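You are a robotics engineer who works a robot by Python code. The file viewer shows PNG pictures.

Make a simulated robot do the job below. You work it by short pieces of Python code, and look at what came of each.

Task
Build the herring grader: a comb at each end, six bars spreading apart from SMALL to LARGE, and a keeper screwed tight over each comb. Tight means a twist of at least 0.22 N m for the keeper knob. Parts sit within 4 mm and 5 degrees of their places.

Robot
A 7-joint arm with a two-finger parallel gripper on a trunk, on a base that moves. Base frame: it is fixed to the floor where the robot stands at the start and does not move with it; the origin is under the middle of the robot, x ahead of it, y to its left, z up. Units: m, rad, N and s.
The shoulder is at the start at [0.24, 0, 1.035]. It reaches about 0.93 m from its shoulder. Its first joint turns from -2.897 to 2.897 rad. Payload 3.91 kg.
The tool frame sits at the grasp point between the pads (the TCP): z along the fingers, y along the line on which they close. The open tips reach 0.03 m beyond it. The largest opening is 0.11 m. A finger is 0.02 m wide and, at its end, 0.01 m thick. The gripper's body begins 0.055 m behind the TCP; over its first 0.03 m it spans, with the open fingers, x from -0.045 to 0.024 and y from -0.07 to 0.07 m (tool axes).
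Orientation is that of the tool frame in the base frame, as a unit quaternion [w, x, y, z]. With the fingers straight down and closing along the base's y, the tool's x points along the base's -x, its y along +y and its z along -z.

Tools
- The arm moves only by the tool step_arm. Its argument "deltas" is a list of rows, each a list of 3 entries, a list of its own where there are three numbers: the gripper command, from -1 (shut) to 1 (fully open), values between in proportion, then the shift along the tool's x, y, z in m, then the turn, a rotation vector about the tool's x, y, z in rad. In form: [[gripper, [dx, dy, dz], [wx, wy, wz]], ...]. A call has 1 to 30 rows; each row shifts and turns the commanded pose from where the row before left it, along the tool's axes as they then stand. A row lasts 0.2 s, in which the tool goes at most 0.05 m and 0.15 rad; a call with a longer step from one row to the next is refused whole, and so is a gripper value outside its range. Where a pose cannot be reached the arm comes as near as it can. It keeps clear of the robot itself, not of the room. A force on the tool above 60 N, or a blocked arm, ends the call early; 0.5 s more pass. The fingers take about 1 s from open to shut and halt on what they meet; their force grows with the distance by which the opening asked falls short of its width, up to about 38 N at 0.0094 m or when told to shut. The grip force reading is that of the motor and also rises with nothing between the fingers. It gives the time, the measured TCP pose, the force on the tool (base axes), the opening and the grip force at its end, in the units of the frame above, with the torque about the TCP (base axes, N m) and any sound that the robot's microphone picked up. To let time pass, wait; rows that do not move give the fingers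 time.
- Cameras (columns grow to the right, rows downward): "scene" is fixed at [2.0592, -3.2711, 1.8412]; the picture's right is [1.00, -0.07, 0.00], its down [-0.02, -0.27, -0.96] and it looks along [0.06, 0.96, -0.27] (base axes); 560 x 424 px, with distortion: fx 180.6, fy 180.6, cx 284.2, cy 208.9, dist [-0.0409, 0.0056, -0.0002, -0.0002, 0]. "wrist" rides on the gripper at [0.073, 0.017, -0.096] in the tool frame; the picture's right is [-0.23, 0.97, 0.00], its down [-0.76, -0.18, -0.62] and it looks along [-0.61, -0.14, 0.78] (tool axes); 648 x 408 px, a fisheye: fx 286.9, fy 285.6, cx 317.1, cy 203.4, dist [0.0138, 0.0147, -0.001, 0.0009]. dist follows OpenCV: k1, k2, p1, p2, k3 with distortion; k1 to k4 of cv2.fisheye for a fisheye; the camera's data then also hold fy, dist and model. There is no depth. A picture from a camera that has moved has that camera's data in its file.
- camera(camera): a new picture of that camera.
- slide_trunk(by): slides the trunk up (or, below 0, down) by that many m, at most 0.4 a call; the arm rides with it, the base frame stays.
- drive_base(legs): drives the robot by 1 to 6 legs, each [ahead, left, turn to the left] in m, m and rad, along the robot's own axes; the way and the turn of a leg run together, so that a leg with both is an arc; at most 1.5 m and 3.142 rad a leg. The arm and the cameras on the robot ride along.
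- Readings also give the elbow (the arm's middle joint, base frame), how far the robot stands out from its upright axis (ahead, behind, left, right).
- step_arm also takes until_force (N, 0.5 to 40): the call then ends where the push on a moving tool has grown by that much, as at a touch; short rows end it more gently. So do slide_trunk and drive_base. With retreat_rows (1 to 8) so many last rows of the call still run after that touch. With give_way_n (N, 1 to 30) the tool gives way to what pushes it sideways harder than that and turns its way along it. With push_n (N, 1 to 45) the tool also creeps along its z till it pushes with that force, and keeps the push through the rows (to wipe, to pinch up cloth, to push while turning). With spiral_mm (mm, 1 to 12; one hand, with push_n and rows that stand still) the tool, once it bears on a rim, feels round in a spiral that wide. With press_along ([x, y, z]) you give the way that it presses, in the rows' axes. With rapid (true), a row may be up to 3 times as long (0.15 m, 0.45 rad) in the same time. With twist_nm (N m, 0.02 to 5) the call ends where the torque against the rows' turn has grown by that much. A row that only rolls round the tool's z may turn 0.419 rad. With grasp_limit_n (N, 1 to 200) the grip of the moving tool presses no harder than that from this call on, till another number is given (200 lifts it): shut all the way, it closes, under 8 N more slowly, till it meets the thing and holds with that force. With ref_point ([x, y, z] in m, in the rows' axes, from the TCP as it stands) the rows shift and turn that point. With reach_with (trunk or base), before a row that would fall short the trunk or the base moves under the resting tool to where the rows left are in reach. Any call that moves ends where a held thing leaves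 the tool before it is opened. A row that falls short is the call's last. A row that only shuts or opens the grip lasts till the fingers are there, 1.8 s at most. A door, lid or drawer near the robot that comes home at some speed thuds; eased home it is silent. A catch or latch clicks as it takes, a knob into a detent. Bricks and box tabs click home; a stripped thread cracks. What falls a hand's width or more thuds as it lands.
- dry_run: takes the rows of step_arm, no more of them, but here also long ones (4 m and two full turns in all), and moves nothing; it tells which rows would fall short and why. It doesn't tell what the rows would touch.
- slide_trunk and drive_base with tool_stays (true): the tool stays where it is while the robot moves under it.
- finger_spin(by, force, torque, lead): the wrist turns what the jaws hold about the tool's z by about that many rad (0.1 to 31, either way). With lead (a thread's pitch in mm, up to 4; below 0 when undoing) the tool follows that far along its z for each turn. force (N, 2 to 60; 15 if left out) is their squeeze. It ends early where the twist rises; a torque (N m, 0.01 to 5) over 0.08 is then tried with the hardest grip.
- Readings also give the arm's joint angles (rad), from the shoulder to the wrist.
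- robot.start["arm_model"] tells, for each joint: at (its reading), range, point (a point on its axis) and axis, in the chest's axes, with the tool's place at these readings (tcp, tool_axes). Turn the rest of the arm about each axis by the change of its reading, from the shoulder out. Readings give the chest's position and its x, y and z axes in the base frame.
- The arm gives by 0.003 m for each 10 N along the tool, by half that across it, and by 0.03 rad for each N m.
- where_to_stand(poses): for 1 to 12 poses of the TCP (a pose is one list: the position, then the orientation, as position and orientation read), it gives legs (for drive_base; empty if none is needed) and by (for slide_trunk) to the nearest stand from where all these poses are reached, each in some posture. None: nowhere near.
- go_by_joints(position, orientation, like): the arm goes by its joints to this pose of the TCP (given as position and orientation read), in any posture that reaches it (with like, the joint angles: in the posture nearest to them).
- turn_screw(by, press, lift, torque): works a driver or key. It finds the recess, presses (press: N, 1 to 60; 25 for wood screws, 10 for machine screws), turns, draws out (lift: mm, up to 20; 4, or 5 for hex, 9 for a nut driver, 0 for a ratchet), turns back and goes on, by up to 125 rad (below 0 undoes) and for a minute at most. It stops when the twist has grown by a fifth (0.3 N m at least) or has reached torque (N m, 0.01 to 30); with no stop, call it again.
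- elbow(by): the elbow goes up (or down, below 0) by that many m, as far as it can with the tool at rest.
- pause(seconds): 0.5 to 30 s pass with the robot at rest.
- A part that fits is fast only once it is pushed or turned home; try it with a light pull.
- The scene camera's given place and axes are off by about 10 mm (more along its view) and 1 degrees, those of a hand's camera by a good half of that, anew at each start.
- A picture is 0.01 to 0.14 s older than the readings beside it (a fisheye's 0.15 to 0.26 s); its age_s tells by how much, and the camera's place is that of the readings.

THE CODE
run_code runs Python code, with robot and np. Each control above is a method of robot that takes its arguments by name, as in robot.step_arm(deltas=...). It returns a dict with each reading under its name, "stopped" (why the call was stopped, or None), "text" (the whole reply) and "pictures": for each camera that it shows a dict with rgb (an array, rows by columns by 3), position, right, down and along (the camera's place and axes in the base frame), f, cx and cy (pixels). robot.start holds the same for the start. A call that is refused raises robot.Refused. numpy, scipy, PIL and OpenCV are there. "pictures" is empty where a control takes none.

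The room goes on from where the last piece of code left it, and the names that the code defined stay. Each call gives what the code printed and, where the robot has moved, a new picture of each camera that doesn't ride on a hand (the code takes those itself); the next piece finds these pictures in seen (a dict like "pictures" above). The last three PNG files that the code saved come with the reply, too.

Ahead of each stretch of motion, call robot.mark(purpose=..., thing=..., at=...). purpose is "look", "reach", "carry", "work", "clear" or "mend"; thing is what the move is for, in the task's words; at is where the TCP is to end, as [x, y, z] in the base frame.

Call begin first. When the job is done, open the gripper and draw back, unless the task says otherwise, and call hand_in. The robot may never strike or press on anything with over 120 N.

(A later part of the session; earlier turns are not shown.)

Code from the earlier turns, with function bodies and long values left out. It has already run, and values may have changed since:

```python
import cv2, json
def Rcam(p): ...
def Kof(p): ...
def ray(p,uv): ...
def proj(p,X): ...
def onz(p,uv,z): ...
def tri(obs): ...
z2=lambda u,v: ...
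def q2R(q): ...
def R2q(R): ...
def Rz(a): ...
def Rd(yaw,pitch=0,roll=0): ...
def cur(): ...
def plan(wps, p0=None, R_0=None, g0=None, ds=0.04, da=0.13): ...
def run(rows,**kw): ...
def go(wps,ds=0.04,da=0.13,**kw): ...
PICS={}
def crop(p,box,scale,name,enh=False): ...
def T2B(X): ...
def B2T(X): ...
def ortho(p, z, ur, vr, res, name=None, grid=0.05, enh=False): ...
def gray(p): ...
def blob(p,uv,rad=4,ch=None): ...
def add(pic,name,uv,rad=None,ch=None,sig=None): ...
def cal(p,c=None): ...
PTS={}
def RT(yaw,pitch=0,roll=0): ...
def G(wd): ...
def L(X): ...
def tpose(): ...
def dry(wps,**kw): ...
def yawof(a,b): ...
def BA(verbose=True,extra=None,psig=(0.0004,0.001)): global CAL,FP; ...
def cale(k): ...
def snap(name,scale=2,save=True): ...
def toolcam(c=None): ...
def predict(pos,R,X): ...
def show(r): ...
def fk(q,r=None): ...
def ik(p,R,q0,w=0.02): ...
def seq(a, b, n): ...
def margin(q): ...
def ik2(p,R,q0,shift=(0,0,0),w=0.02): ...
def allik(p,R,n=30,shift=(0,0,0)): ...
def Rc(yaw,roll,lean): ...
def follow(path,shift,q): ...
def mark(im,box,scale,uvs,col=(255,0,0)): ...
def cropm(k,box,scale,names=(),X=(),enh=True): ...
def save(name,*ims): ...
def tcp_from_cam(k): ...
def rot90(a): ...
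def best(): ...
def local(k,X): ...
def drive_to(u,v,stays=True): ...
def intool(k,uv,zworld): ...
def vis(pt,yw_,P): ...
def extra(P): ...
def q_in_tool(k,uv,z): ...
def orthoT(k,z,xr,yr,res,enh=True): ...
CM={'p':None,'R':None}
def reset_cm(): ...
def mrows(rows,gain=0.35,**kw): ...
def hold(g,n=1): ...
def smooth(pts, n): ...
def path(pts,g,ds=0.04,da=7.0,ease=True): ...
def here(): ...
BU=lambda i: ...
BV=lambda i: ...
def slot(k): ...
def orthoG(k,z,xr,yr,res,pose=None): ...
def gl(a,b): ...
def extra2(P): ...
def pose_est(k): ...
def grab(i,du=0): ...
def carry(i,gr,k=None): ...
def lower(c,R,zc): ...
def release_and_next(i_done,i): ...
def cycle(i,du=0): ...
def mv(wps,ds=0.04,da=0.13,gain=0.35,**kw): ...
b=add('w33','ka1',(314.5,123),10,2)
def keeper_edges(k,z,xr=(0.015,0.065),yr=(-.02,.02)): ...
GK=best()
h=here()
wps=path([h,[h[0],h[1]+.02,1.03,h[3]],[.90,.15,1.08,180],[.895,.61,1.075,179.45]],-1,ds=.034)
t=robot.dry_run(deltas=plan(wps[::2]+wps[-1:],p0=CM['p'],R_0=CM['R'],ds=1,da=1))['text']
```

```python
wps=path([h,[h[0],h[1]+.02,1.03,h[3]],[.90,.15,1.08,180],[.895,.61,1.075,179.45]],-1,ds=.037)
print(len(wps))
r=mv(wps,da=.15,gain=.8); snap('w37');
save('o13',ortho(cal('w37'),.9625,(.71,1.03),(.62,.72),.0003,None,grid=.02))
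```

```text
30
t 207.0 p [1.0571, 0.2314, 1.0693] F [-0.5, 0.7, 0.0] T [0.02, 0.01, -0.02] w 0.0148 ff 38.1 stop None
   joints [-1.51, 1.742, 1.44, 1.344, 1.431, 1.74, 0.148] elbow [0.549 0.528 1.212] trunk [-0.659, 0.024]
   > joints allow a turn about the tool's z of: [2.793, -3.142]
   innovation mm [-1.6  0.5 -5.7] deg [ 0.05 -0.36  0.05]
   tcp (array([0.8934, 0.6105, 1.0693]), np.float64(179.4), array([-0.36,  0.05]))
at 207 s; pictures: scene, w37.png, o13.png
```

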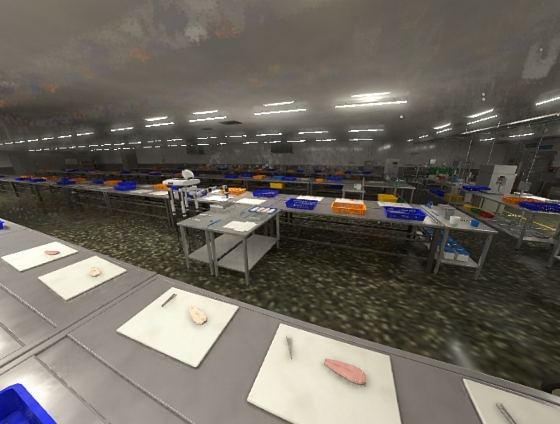

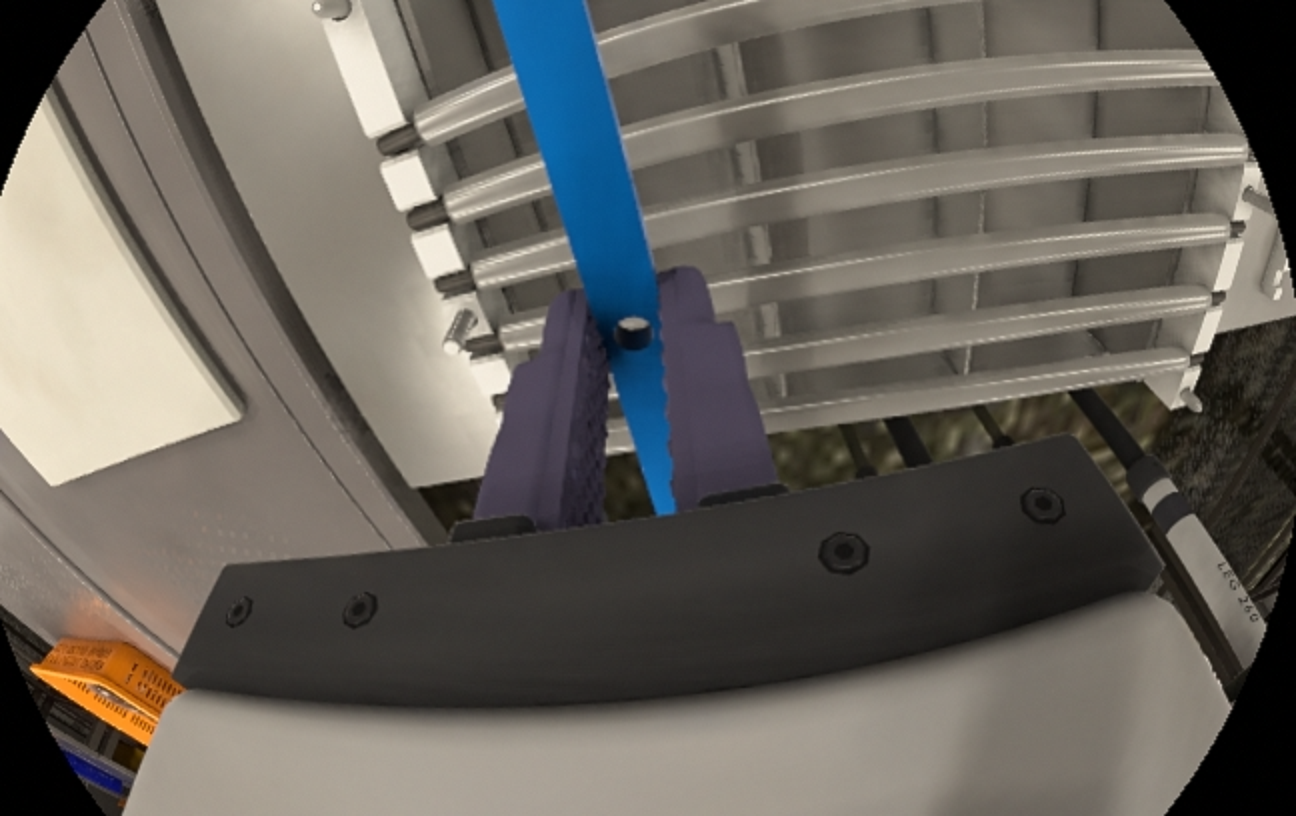

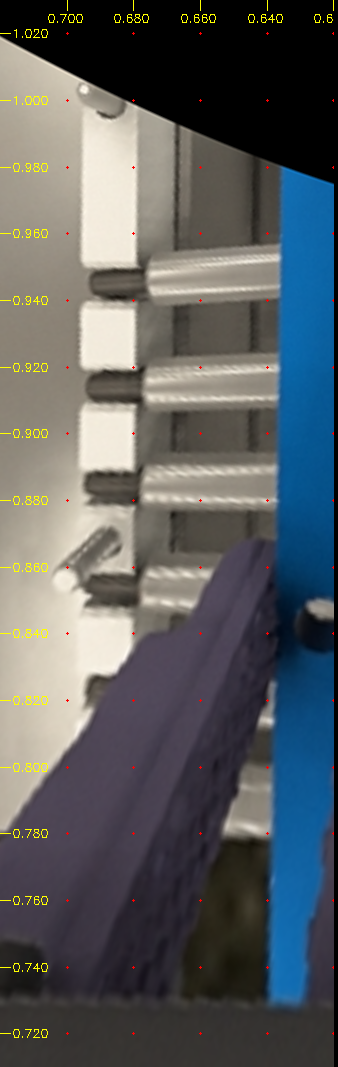

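```python
CM['p'],CM['R']=best()
r=mv([(T2B([.861,.69,1.04]),RT(179.42),-1,.03),(T2B([.858,.699,1.031]),None,-1,.008)],gain=.8); snap('w38');
save('c18',cropm('w38',(300,70,380,150),10,['sS']),orthoT('w38',best()[0][2]-.9683,(-.10,.075),(-.005,.04),.0002))
```

```text
t 208.6 p [1.0589, 0.3256, 1.0339] F [0.1, 0.0, -0.2] T [-0.03, -0.04, 0.03] w 0.0148 ff 37.8 stop None
   joints [-1.538, 1.691, 1.491, 1.14, 1.492, 1.689, 0.386] elbow [0.538 0.534 1.191] trunk [-0.659, 0.024]
   > joints allow a turn about the tool's z of: [2.618, -3.316]
   innovation mm [ 1.8 -0.4  2.9] deg [ 0.04  0.22 -0.21]
   tcp (array([0.8598, 0.6986, 1.0339]), np.float64(179.63), array([0.23, 0.04]))
at 209 s; pictures: scene, w38.png, c18.png
```

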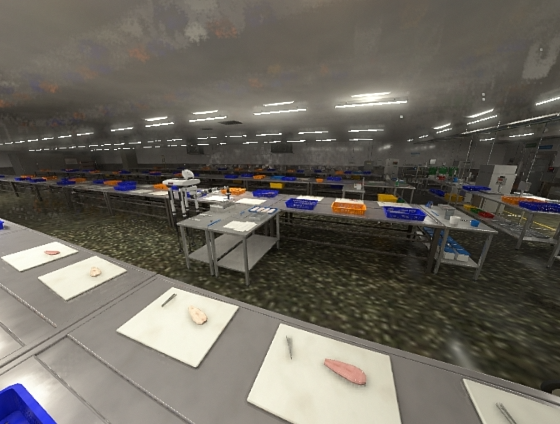

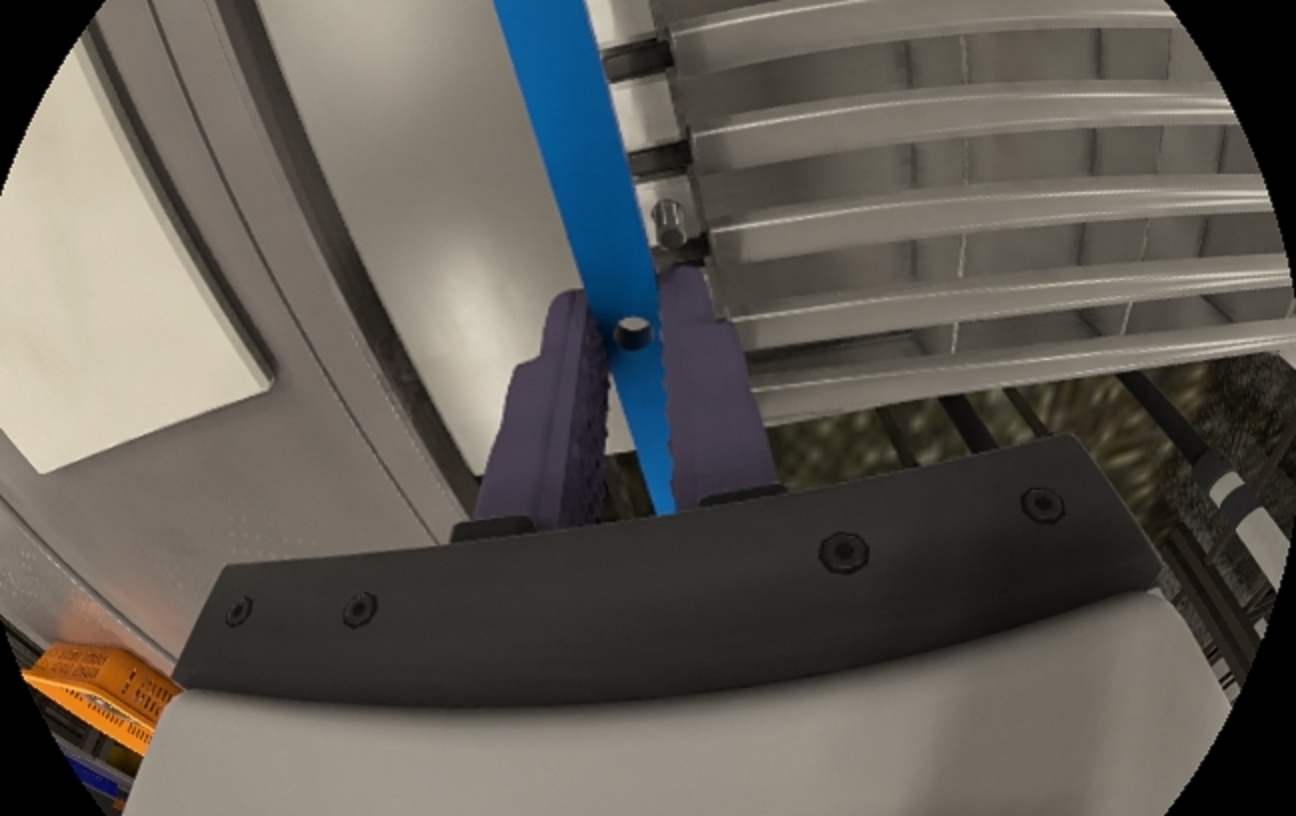

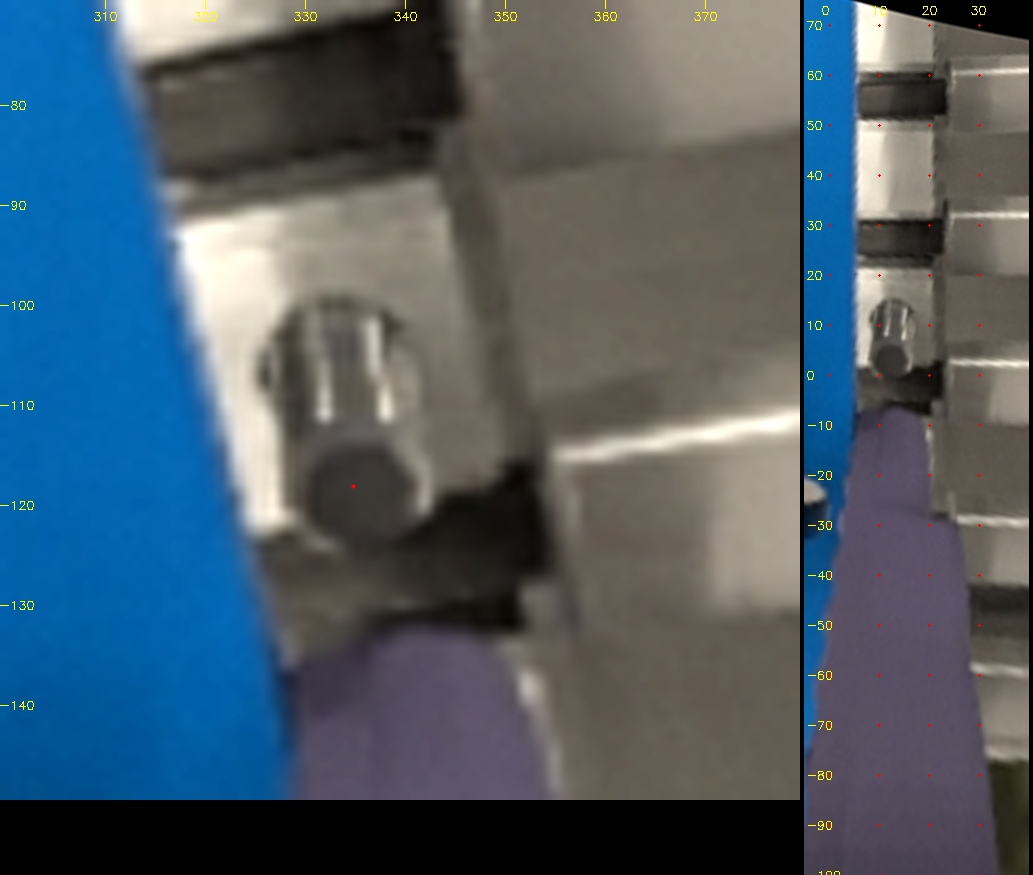

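```python
CM['p'],CM['R']=best(); zt=CM['p'][2]-.9902
S_=onz(toolcam(),[(335.7,118.3)],zt)[0]; H_=onz(toolcam(),[(316.3,166.5)],.0205)[0]; print(zt,S_,H_,onz(toolcam(),[(333.5,107)],zt+.022))
d=S_-H_; dz=zt-.0305-.003
mrows([[-1,[d[0]/2,d[1]/2,dz*.3],[0,0,.001]],[-1,[d[0]/2,d[1]/2,dz*.3],[0,0,.001]],[-1,[0,0,dz*.4],[0,0,0]]],gain=.5); snap('w39',save=False)
box=(290,135,345,190); im=crop(PICS['w39'],box,14,None,True)
zt2=best()[0][2]-.9902; print(zt2)
an=np.linspace(0,2*np.pi,24)
for z,r_,col in((.0205,.0045,(255,0,0)),(.0305,.0045,(255,255,0)),(zt2,.003,(0,255,0))): mark(im,box,14,proj(toolcam(),np.c_[H_[0]+r_*np.cos(an),H_[1]+r_*np.sin(an),np.full(24,z)]),col)
save('c18',im,orthoT('w39',zt2+.022,(-.03,.075),(-.005,.04),.00015))
```

```text
0.04331925478841048 [0.012  0.013  0.0433] [-0.0003 -0.      0.0205] [[0.0105 0.0127 0.0653]]
t 209.5 p [1.064, 0.3076, 1.0235] F [0.1, 0.4, -0.1] T [0.0, 0.02, -0.01] w 0.0148 ff 38.2 stop None
   joints [-1.522, 1.681, 1.497, 1.169, 1.496, 1.677, 0.351] elbow [0.547 0.53  1.188] trunk [-0.659, 0.024]
   > joints allow a turn about the tool's z of: [2.618, -3.316]
   innovation mm [-0.1 -2.2 -0.2] deg [ 0.03 -0.01  0.39]
   tcp (array([0.8713, 0.6838, 1.0235]), np.float64(179.16), array([0.23, 0.04]))
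0.03341492281531222
at 210 s; pictures: scene, c18.png
```

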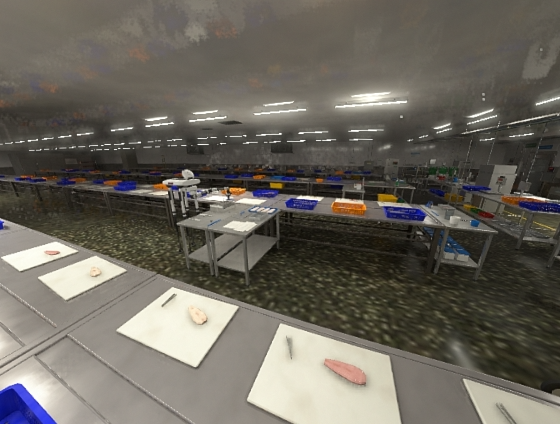

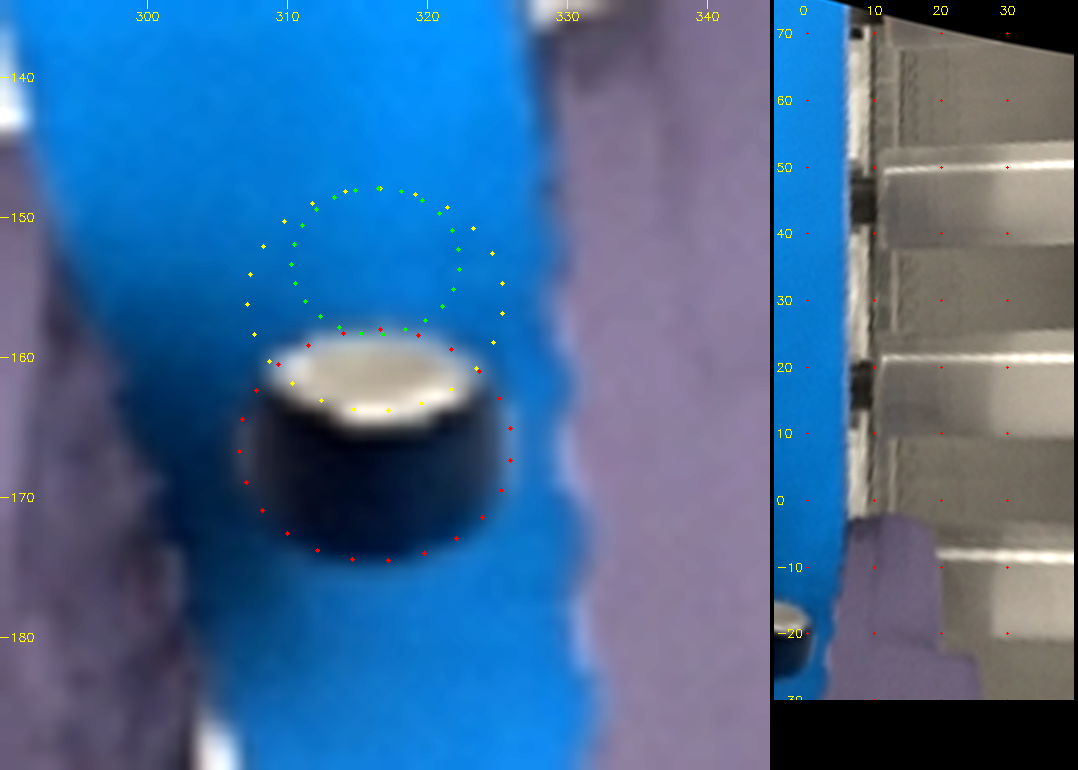

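```python
z38=zt+.022; z39=z38-.0100
a=orthoT('w38',z38,(.012,.072),(.013,.033),.0001); b_=orthoT('w39',z39,(0,.060),(0,.02),.0001)
save('c18',a,b_)
```

```text
at 210 s; pictures: c18.png
```

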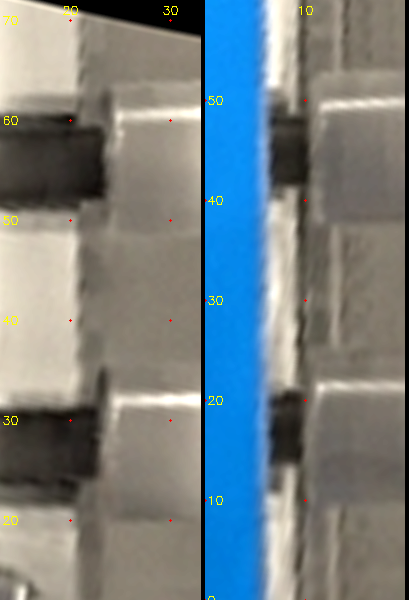

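```python
rows=[[-1,[0.0012,0.0001,0.0005],[0,0,0]]]+[[-1,[0,0,0.002],[0,0,0]]]*14
r=mrows(rows,until_force=6); snap('w40');
```

```text
t 213.2 p [1.0641, 0.3078, 1.0009] F [0.1, 0.0, 1.0] T [0.04, 0.09, 0.0] w 0.0148 ff 38.1 stop stopped in row 15: the force on the tool changed by as much as was asked; the commanded pose now lies on the row's line, as far along as the tool got
   joints [-1.525, 1.656, 1.508, 1.178, 1.515, 1.658, 0.346] elbow [0.547 0.53  1.17 ] trunk [-0.654, 0.029]
   > joints allow a turn about the tool's z of: [2.618, -3.316]
   > stopped in row 15: the force on the tool changed by as much as was asked; the commanded pose now lies on the row's line, as far along as the tool got
   tcp (array([0.8713, 0.684 , 1.0009]), np.float64(179.16), array([0.11, 0.02]))
at 213 s; pictures: scene, w40.png
```

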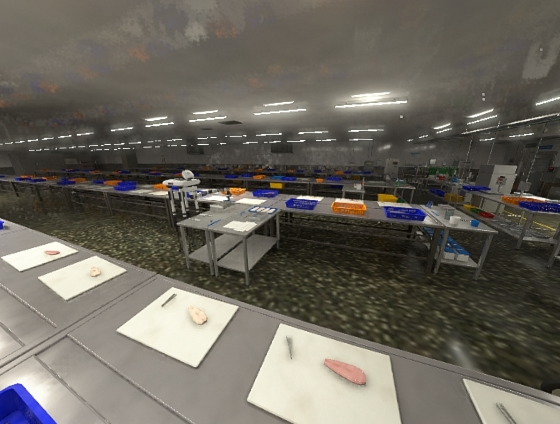

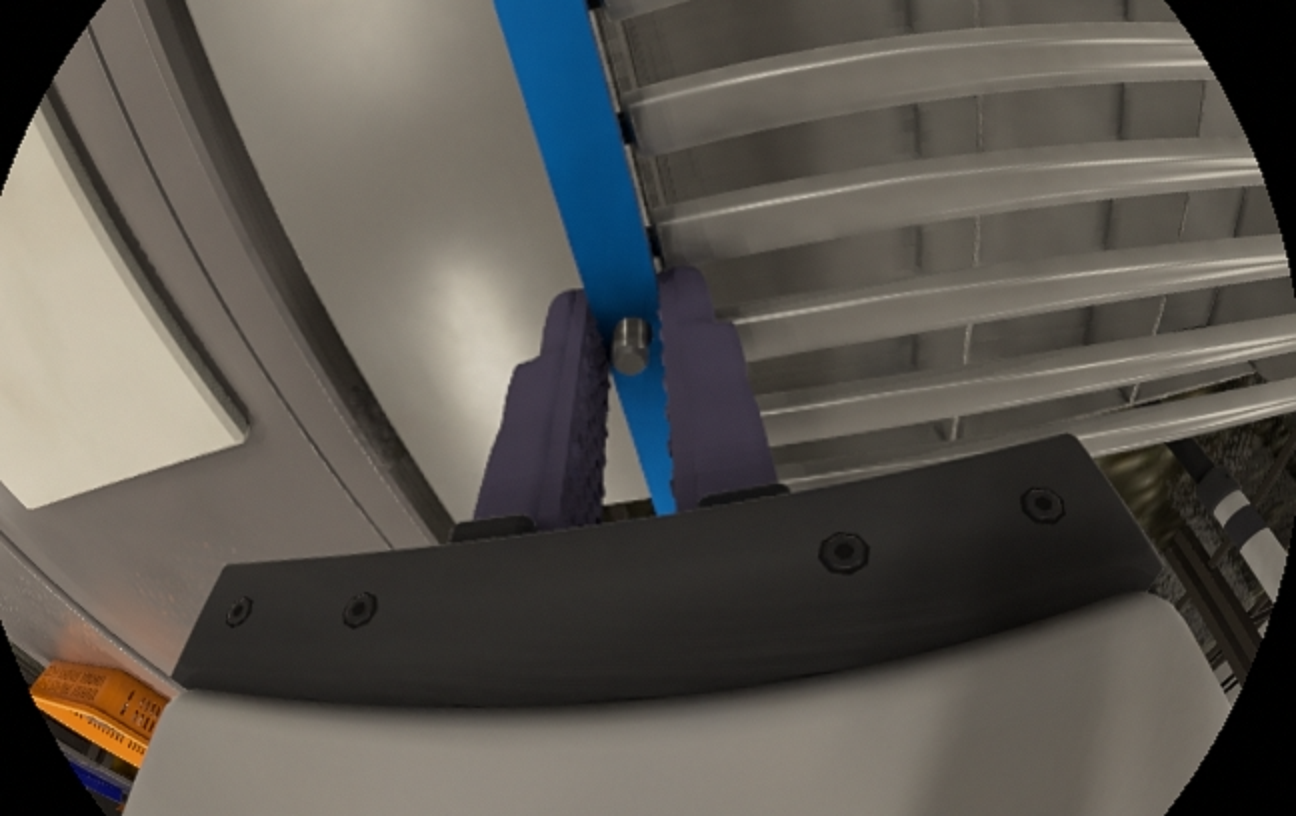

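```python
reset_cm(); h=here()
robot.mark(purpose='clear',thing='keeper',at=L(T2B([h[0],h[1],1.05])))
mrows(hold(G(.026),1),gain=.5)
robot.mark(purpose='reach',thing='keeper knob',at=L(T2B([1.125,.3375,.885])))
mv(path([h,[h[0],h[1],1.06,h[3]],[.90,.655,1.085,168],[.935,.60,1.09,150]],G(.055),ds=.035),da=.15,gain=.8); snap('w41');
save('c23',crop(PICS['w24'],(85,20,145,80),8,None,True),crop(PICS['w25'],(0,60,60,125),8,None,True),crop(PICS['w30'],(145,125,200,180),8,None,True))
```

```text
t 213.9 p [1.0642, 0.3058, 1.0001] F [-0.3, 0.6, 0.8] T [-0.03, -0.01, -0.02] w 0.026 ff 0.4 stop None
   joints [-1.525, 1.656, 1.508, 1.183, 1.515, 1.658, 0.344] elbow [0.547 0.53  1.17 ] trunk [-0.654, 0.029]
   > mean force: [0.27, 0.83, 0.16]
   > joints allow a turn about the tool's z of: [2.618, -3.316]
   innovation mm [ 0.8 -1.8 -0.8] deg [0. 0. 0.]
   tcp (array([0.8722, 0.6822, 1.0001]), np.float64(179.16), array([0.11, 0.02]))
t 215.7 p [1.0922, 0.205, 1.0888] F [0.2, -0.2, -0.6] T [0.01, 0.01, 0.03] w 0.0549 ff 0.1 stop None
   joints [-1.382, 1.77, 1.424, 1.201, 1.429, 1.773, 0.668] elbow [0.592 0.514 1.213] trunk [-0.66, 0.022]
   > joints allow a turn about the tool's z of: [2.269, -3.665]
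   innovation mm [ 0.9 -0.8 -1.2] deg [-0.11  0.31 -0.05]
   tcp (array([0.9359, 0.5992, 1.0888]), np.float64(150.05), array([ 0.21, -0.24]))
at 216 s; pictures: scene, w41.png, c23.png
```

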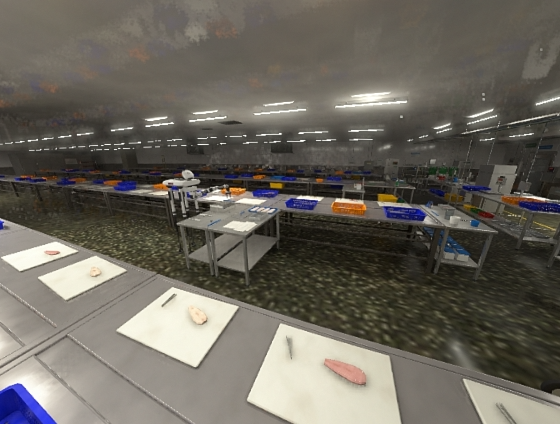

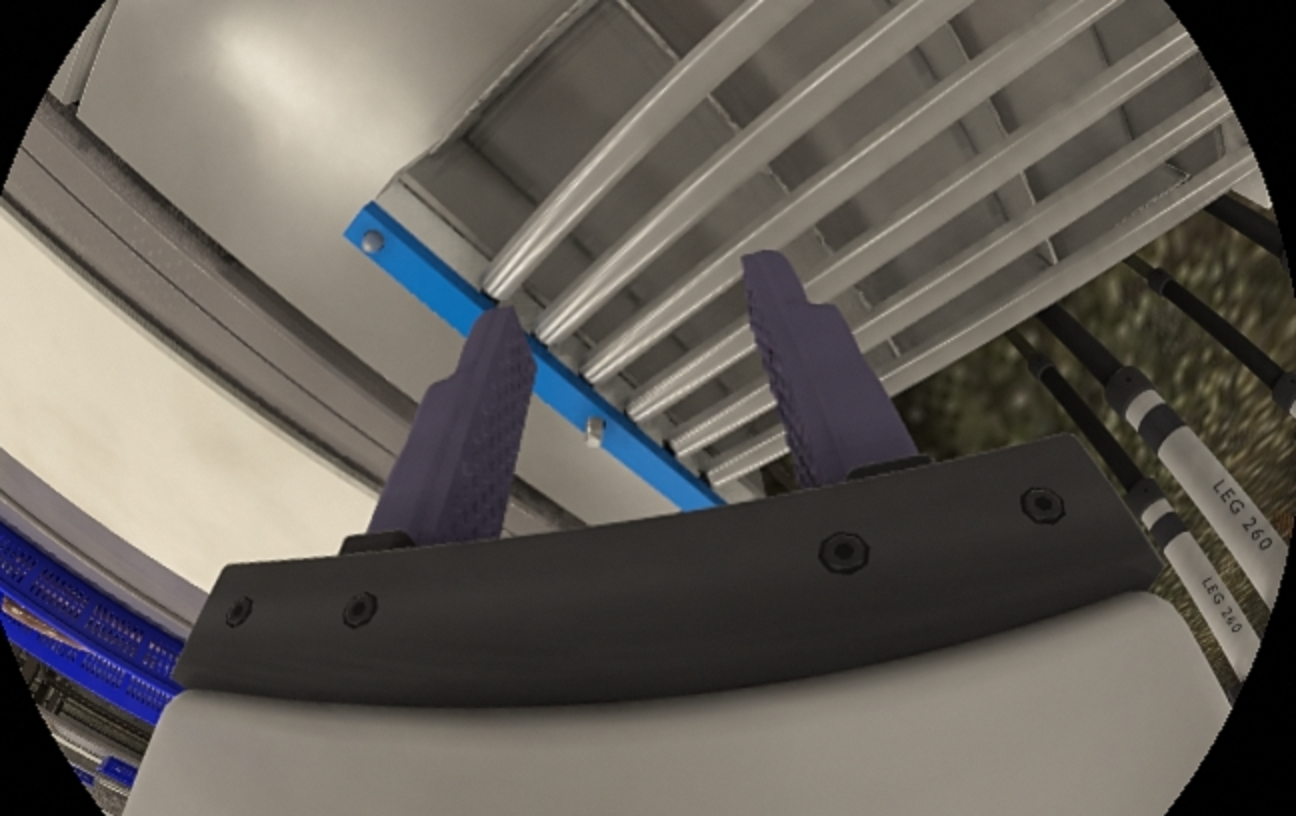

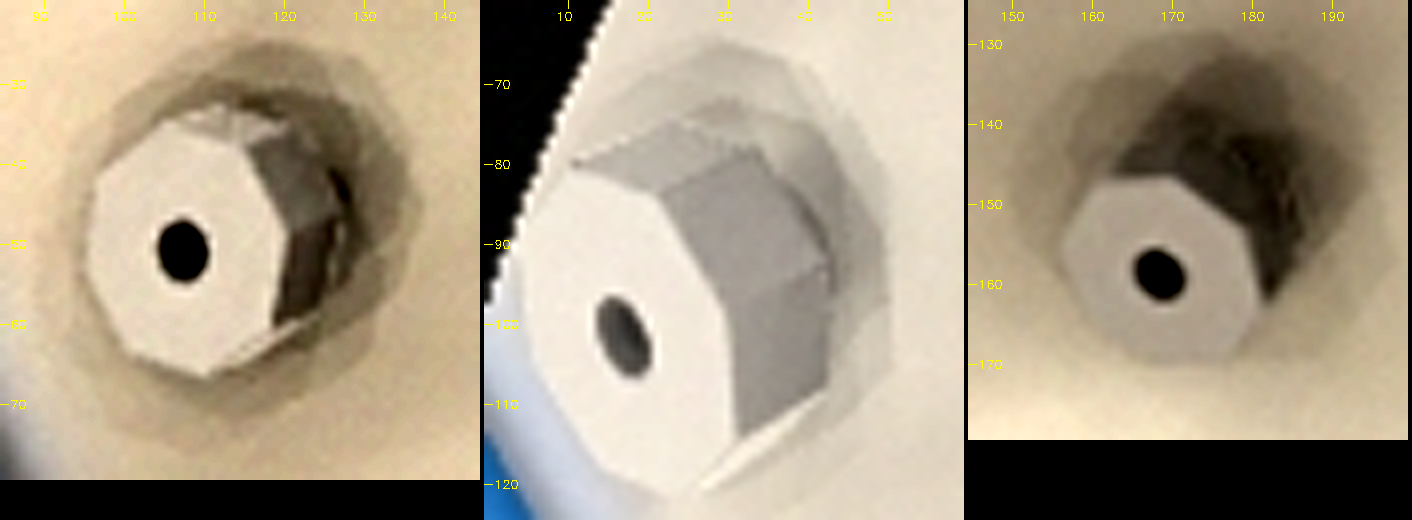

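```python
print(add('w25','nR',(17,101.7),7))
BA(['n'],extra=extra2,psig=(0.0009,0.0018))
ims=[]
for k,n in[('w30','nL'),('w32','nL'),('w2','nL'),('w24','nR'),('w25','nR')]:
    c=B2T(PTS[n]); ims.append(ortho(cale(k),c[2],(c[0]-.028,c[0]+.028),(c[1]-.028,c[1]+.028),.0002,None,grid=0,enh=True))
save('o15',*ims)
q=cale('w25'); top=onz(q,[(29.8,97.2)],PTS['nR'][2])[0]
for e in[(42.3,92)]:
    d=ray(q,[e])[0]; s_=np.linalg.norm((top-q['position'])[:2])/np.linalg.norm(d[:2]); print('head height',top[2]-(q['position']+s_*d)[2])
```

```text
[ 17.0882 101.6762]
CAL mm [0.0821 3.6999 4.4048] deg [-0.0561 -0.095   0.2884] sd [0.4121 0.4797 0.6051] [0.0724 0.0677 0.0657] rms 0.6202033733281251 FP [ 0.0008  0.0096  0.0298 -0.0004  0.0001]
nL [1.125  0.3374 0.8716] sd [1.3 0.7 1.6] [('w12', 0.0), ('w2', 0.1), ('w30', 0.0), ('w32', 0.1)]
nR [ 1.149  -0.1632  0.87  ] sd [0.9 1.1 1.6] [('w2', 0.1), ('w24', 0.1), ('w25', 0.1)]
head height 0.01330437662157069
at 216 s; pictures: o15.png
```

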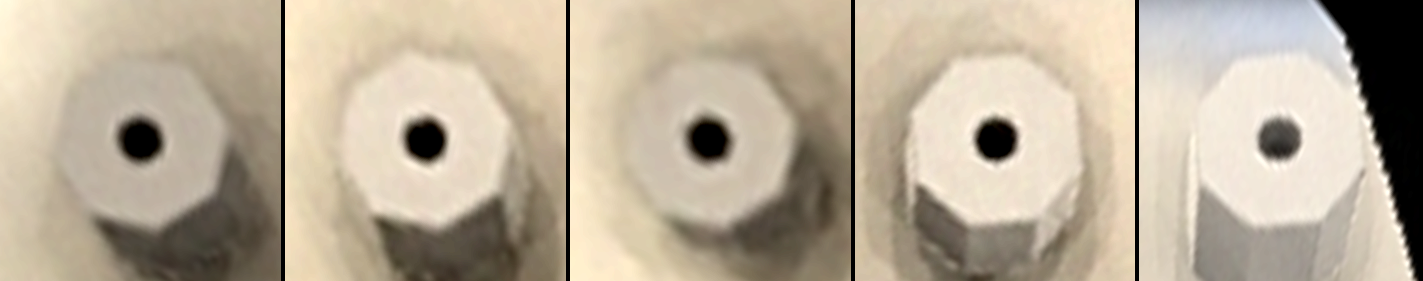

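```python
CM['p'],CM['R']=best(); h=here(); n=B2T(PTS['nL'])
mv(path([h,[1.08,.42,1.06,163],[n[0],n[1],1.0,168],[n[0],n[1],.93,168]],G(.055),ds=.04),da=.15,gain=.8); snap('w42')
b=add('w42','nL',proj(cal('w42'),[PTS['nL']])[0],12); X=intool('w42',b,.8712)[0]; print(b,X)
save('c23',orthoT('w42',X[2],(-.03,.03),(-.03,.03),.0001))
```

```text
t 218.6 p [1.1724, -0.1077, 0.9312] F [-1.1, -0.7, -0.4] T [0.01, -0.03, -0.03] w 0.0549 ff 0.0 stop None
   joints [-0.778, 1.592, 1.621, 1.047, 1.527, 1.545, -0.072] elbow [0.772 0.403 1.145] trunk [-0.66, 0.022]
   > joints allow a turn about the tool's z of: [2.967, -2.967]
   innovation mm [2.4 1.9 1.2] deg [ 0.01 -0.36 -0.39]
   tcp (array([1.1274, 0.3393, 0.9312]), np.float64(168.39), array([-0.35,  0.08]))
[322.222  137.2009] [-0.0046  0.0025  0.06  ]
at 219 s; pictures: scene, w42.png, c23.png
```

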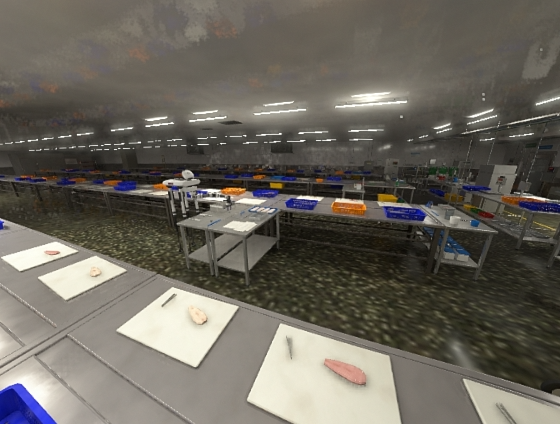

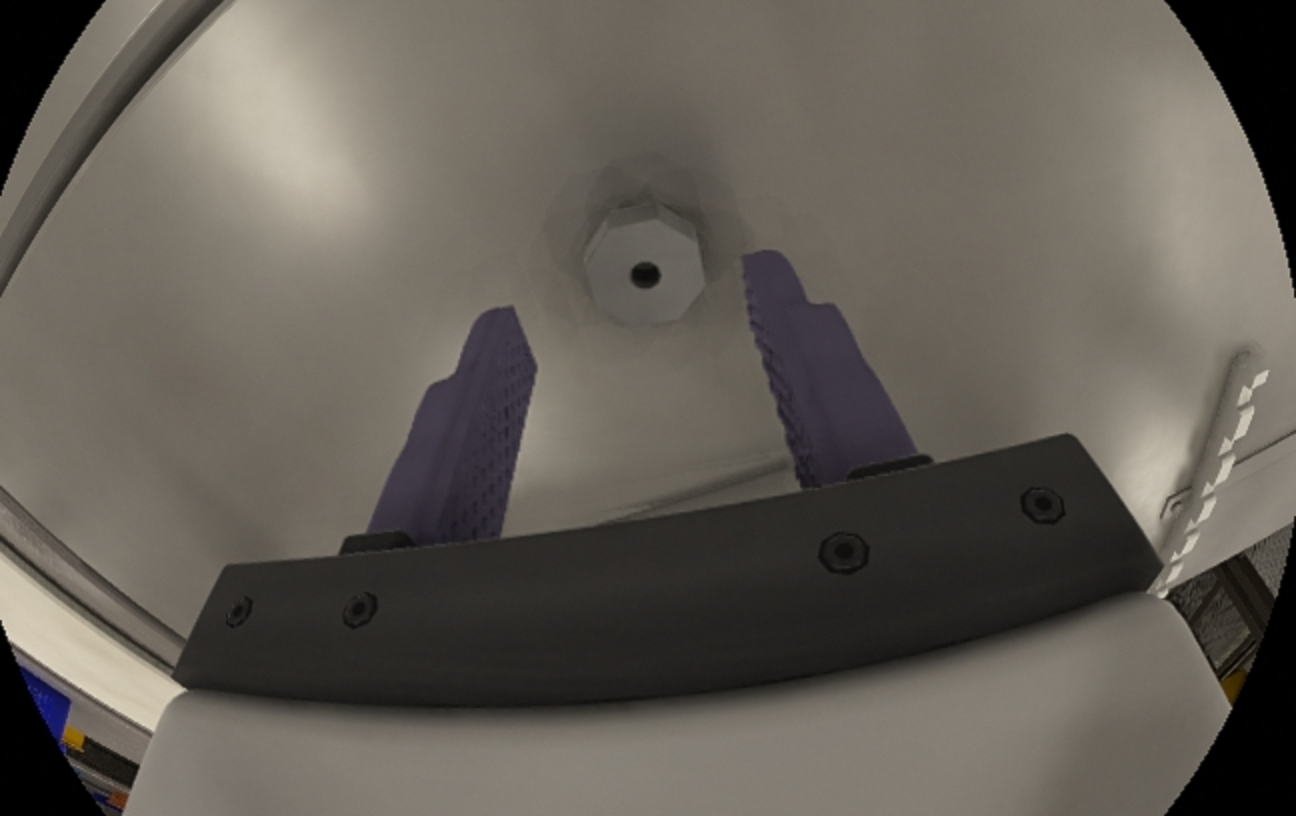

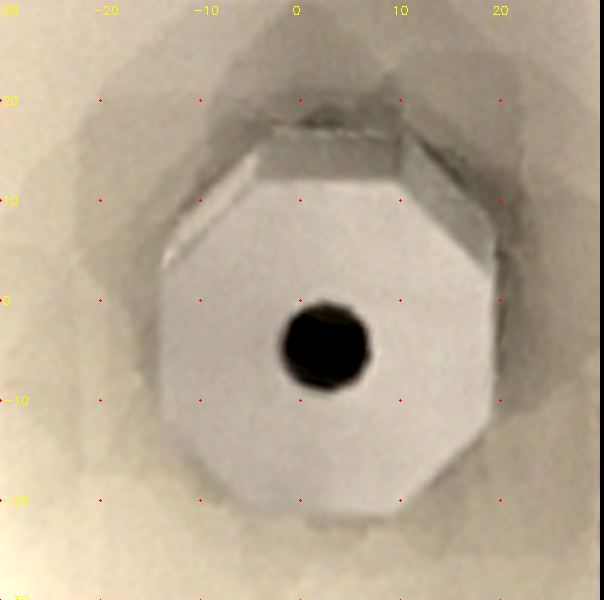

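```python
CM['p'],CM['R']=best(); c=CM['p']+CM['R']@X
mv([([c[0],c[1],.90],RT(167.5),G(.048),.016),([c[0],c[1],.884],None,G(.048),.008)],gain=.6); snap('w43',save=False)
zt=best()[0][2]-.8712
b=blob(PICS['w43'],proj(toolcam(),[[0,0,zt]])[0],16); X=onz(toolcam(),[b],zt)[0]; print(b,X)
save('c23',orthoT('w43',zt,(-.03,.03),(-.03,.03),.0001))
```

```text
t 219.8 p [1.1659, -0.1047, 0.8833] F [-0.5, -0.6, 0.7] T [-0.03, -0.02, 0.03] w 0.048 ff 0.1 stop None
   joints [-0.801, 1.534, 1.66, 1.086, 1.566, 1.475, -0.075] elbow [0.768 0.411 1.126] trunk [-0.66, 0.022]
   > joints allow a turn about the tool's z of: [2.967, -2.793]
   innovation mm [-1.1  1.4 -0.7] deg [ 0.14  0.08 -0.06]
   tcp (array([1.1202, 0.3397, 0.8833]), np.float64(167.56), array([0.1 , 0.12]))
[319.2661 166.1166] [0.0049 0.0025 0.0115]
at 220 s; pictures: scene, c23.png
```

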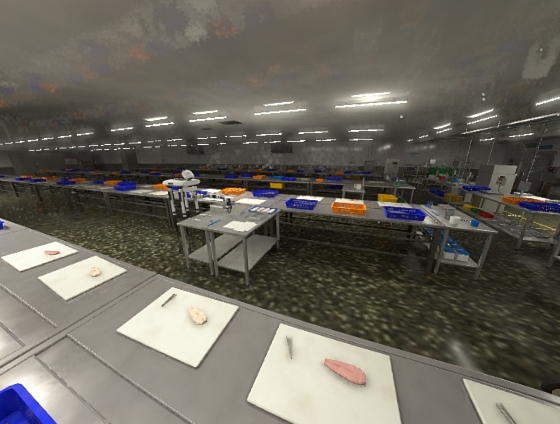

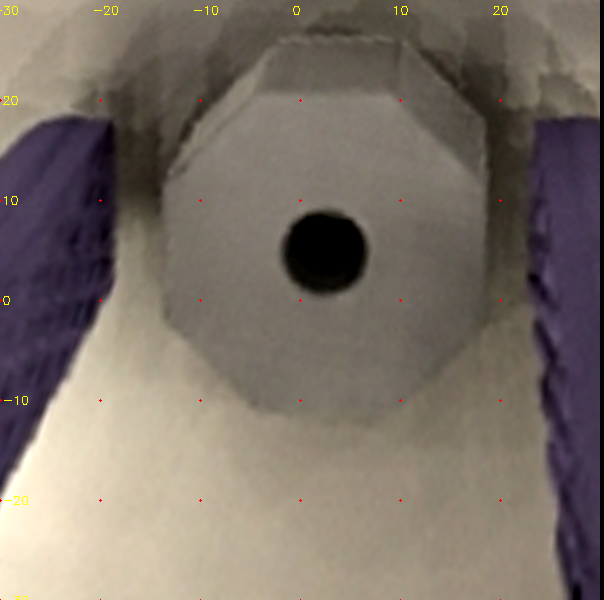

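```python
mrows([[G(.048),[.0042,.0022,0],[0,0,0]]]+hold(G(.048),1)+hold(-1,2),gain=.6); snap('w44',save=False)
zt=best()[0][2]-.8712
b=blob(PICS['w44'],proj(toolcam(),[[0,0,zt]])[0],16); X=onz(toolcam(),[b],zt)[0]; print(b,X)
save('c23',orthoT('w44',zt,(-.03,.03),(-.03,.03),.0001))
```

```text
t 221.4 p [1.1687, -0.1092, 0.883] F [-0.4, 0.4, 0.7] T [0.02, -0.05, -0.02] w 0.0324 ff 38.2 stop None
   joints [-0.787, 1.534, 1.658, 1.07, 1.564, 1.477, -0.073] elbow [0.769 0.405 1.121] trunk [-0.653, 0.029]
   > mean force: [-0.08, -0.28, -0.11]
   > joints allow a turn about the tool's z of: [2.967, -2.793]
   innovation mm [ 0.2  0.5 -0.6] deg [ 0.17 -0.   -0.02]
   tcp (array([1.1245, 0.3366, 0.883 ]), np.float64(167.56), array([0.1 , 0.24]))
[316.3233 178.4951] [-0.0012 -0.0002  0.0118]
at 221 s; pictures: scene, c23.png
```

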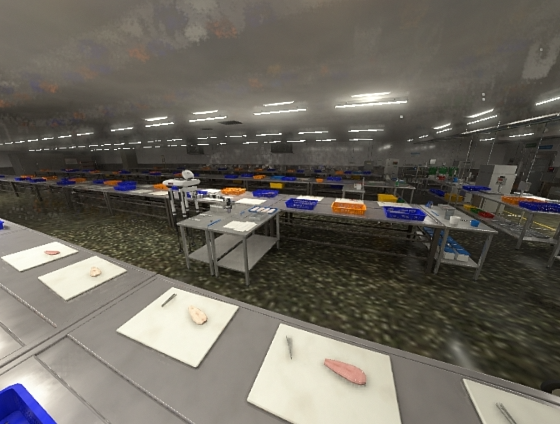

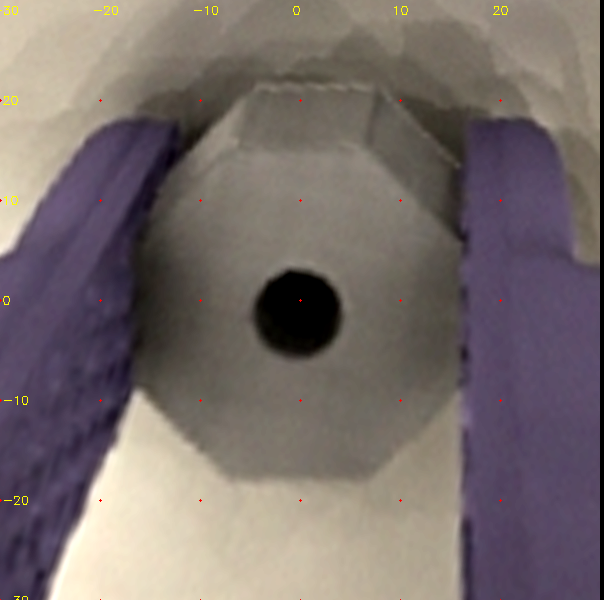

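```python
KN=X.copy(); GN=best()
robot.mark(purpose='carry',thing='keeper knob onto the SMALL stud',at=L(T2B([.8707,.686,1.026])))
CM['p'],CM['R']=best(); h=here()
mrows([[-1,[0,0,-.008],[0,0,0]]]*2) if False else None
wps=path([h,[h[0],h[1],1.03,h[3]+15],[.98,.52,1.07,230],[.871,.655,1.06,269.4],[.871,.657,1.038,269.4]],-1,ds=.028,da=7)
print(len(wps),np.round([B2T(w_[0]) for w_ in wps],3))
r=mv(wps,da=.15,gain=.8); snap('w45');
```

```text
21 [[1.124 0.337 0.896]
 [1.124 0.337 0.923]
 [1.124 0.337 0.95 ]
 [1.123 0.339 0.977]
 [1.115 0.348 1.002]
 [1.103 0.363 1.02 ]
 [1.088 0.382 1.034]
 [1.073 0.402 1.043]
 [1.056 0.423 1.049]
 [1.039 0.444 1.053]
 [1.023 0.466 1.057]
 [1.006 0.487 1.061]
 [0.989 0.508 1.063]
 [0.972 0.529 1.065]
 [0.955 0.551 1.066]
 [0.938 0.572 1.066]
 [0.921 0.593 1.065]
 [0.904 0.615 1.062]
 [0.887 0.636 1.059]
 [0.871 0.656 1.05 ]
 [0.871 0.657 1.038]]
t 226.0 p [1.0533, 0.2836, 1.0382] F [0.3, -0.6, -0.6] T [-0.01, 0.0, -0.02] w 0.0324 ff 37.9 stop None
   joints [-1.552, 1.778, 1.571, 1.267, 1.374, 1.632, -1.292] elbow [0.537 0.528 1.214] trunk [-0.66, 0.022]
   > joints allow a turn about the tool's z of: [4.189, -1.745]
   innovation mm [-0.6  0.5  0.2] deg [-0.06  0.1  -0.01]
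   tcp (array([0.8704, 0.6575, 1.0382]), np.float64(-90.59), array([0.06, 0.09]))
at 226 s; pictures: scene, w45.png
```

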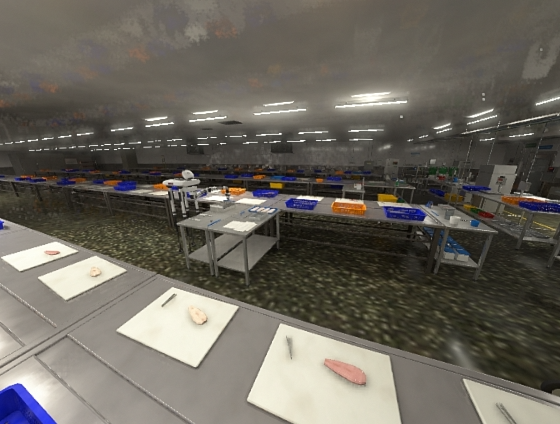

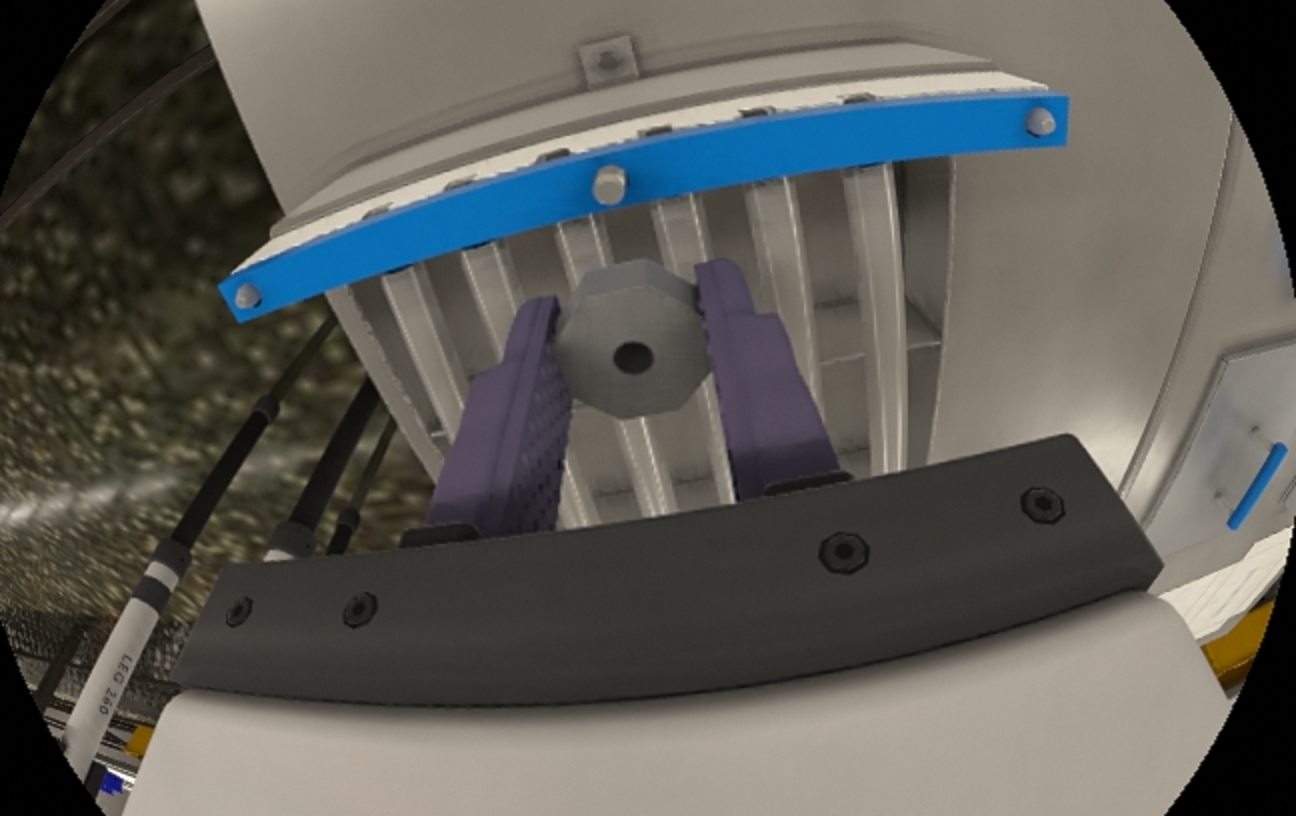

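```python
def keeper_fit(k,z):
    # keeper lying along tool y: inner long edge, both ends, at the depth z of its top
    tc=toolcam(); rgb=PICS[k]['rgb'].astype(np.float32); S=rgb[...,2]-rgb[...,0]
    def samp(X,Y):
        uv=proj(tc,np.c_[X.ravel(),Y.ravel(),np.full(X.size,z)]).astype(np.float32).reshape(X.shape+(2,)); return cv2.remap(S,uv[...,0],uv[...,1],cv2.INTER_LINEAR)
    ys=np.r_[np.linspace(-.12,-.085,10),np.linspace(.085,.12,10)]; xs=np.arange(-.03,.06,.00005); Y,X=np.meshgrid(ys,xs,indexing='ij'); A=samp(X,Y)
    lo=[xs[np.where(r_>r_.max()*.5)[0][0]] for r_ in A]; a=np.polyfit(ys,lo,1)
    y2=np.arange(-.16,.16,.00005); Y=np.tile(y2,(3,1)); X=np.polyval(a,Y)+np.array([[.0015],[.002],[.0025]]); B=samp(X,Y).mean(0); j=np.where(B>np.percentile(B,80)*.5)[0]
    return dict(cx=a[1]+.008,cy=(y2[j[0]]+y2[j[-1]])/2,length=y2[j[-1]]-y2[j[0]],slope=a[0])
zk=best()[0][2]-.9785
for z in(zk-.002,zk,zk+.002): print(z,keeper_fit('w45',z),onz(toolcam(),[(304.5,93.5)],z-.012))
print(blob(PICS['w45'],(316.3,178.5),16))
save('c18',cropm('w45',(285,70,325,115),14,['sS']),orthoT('w45',zk,(0,.06),(-.03,.03),.0001))
```

```text
0.05692960553938653 {'cx': np.float64(0.026697500000001394), 'cy': np.float64(0.00044999999998232565), 'length': np.float64(0.2743999999999698), 'slope': np.float64(-0.003602011932238929)} [[0.028  0.0008 0.0449]]
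0.05892960553938653 {'cx': np.float64(0.026057500000001378), 'cy': np.float64(0.00022499999998235043), 'length': np.float64(0.2780499999999694), 'slope': np.float64(-0.0036984279057615645)} [[0.0275 0.0006 0.0469]]
0.06092960553938653 {'cx': np.float64(0.02540500000000136), 'cy': np.float64(-1.762479051592436e-14), 'length': np.float64(0.281699999999969), 'slope': np.float64(-0.003723903671123223)} [[0.0269 0.0004 0.0489]]
[316.26   178.6221]
at 226 s; pictures: c18.png
```

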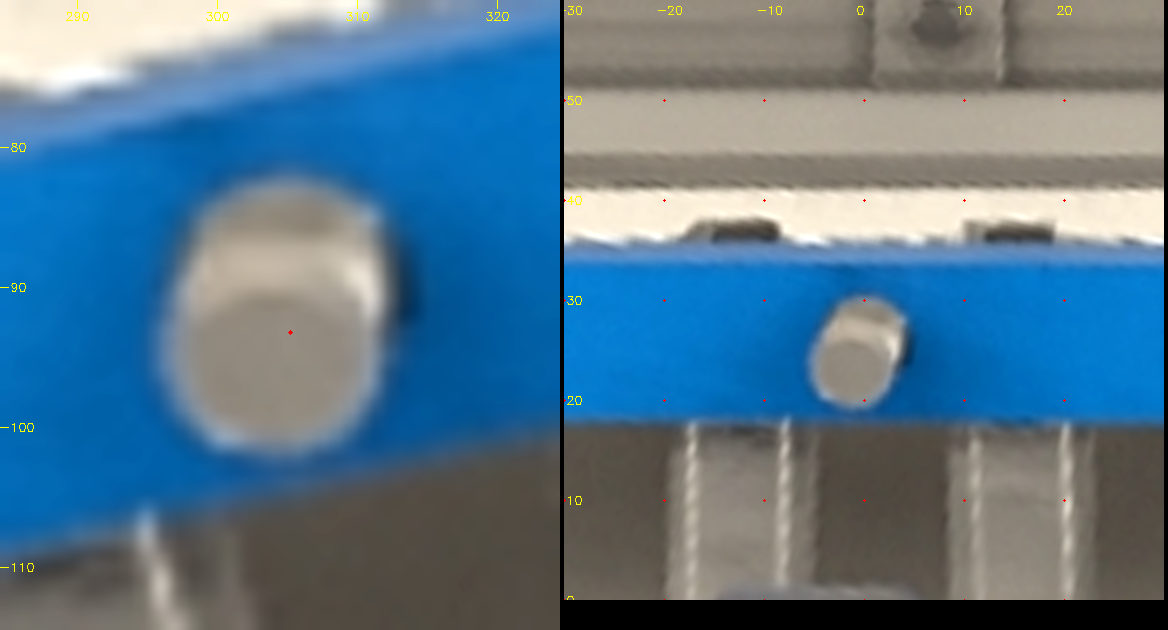

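```python
print(onz(toolcam(),[(304.1,95.7)],.049))
def kfit(k,z):
    for _ in range(3):
        f=keeper_fit(k,z); z=z+(0.282-f['length'])/1.83
    f=keeper_fit(k,z); f['z']=z; return {a:round(float(b),5) for a,b in f.items()}
CM['p'],CM['R']=best()
mrows([[-1,[.0089,0,.002],[0,0,0]]]*3+[[-1,[0,0,.004],[0,0,0]]],gain=.5); snap('w46'); print(kfit('w46',.051))
```

```text
[[ 0.0258 -0.0001  0.049 ]]
t 227.1 p [1.064, 0.3066, 1.0268] F [0.0, 0.0, 0.8] T [0.03, 0.01, 0.01] w 0.0324 ff 38.2 stop None
   joints [-1.518, 1.759, 1.59, 1.162, 1.391, 1.627, -1.213] elbow [0.547 0.528 1.204] trunk [-0.66, 0.022]
   > joints allow a turn about the tool's z of: [4.189, -1.745]
   innovation mm [ 1.7 -2.2 -0.7] deg [-0.02  0.01  0.11]
   tcp (array([0.8717, 0.6829, 1.0268]), np.float64(-90.68), array([0.06, 0.09]))
{'cx': -3e-05, 'cy': -0.00085, 'length': 0.282, 'slope': -0.00159, 'z': 0.05133}
at 227 s; pictures: scene, w46.png
```

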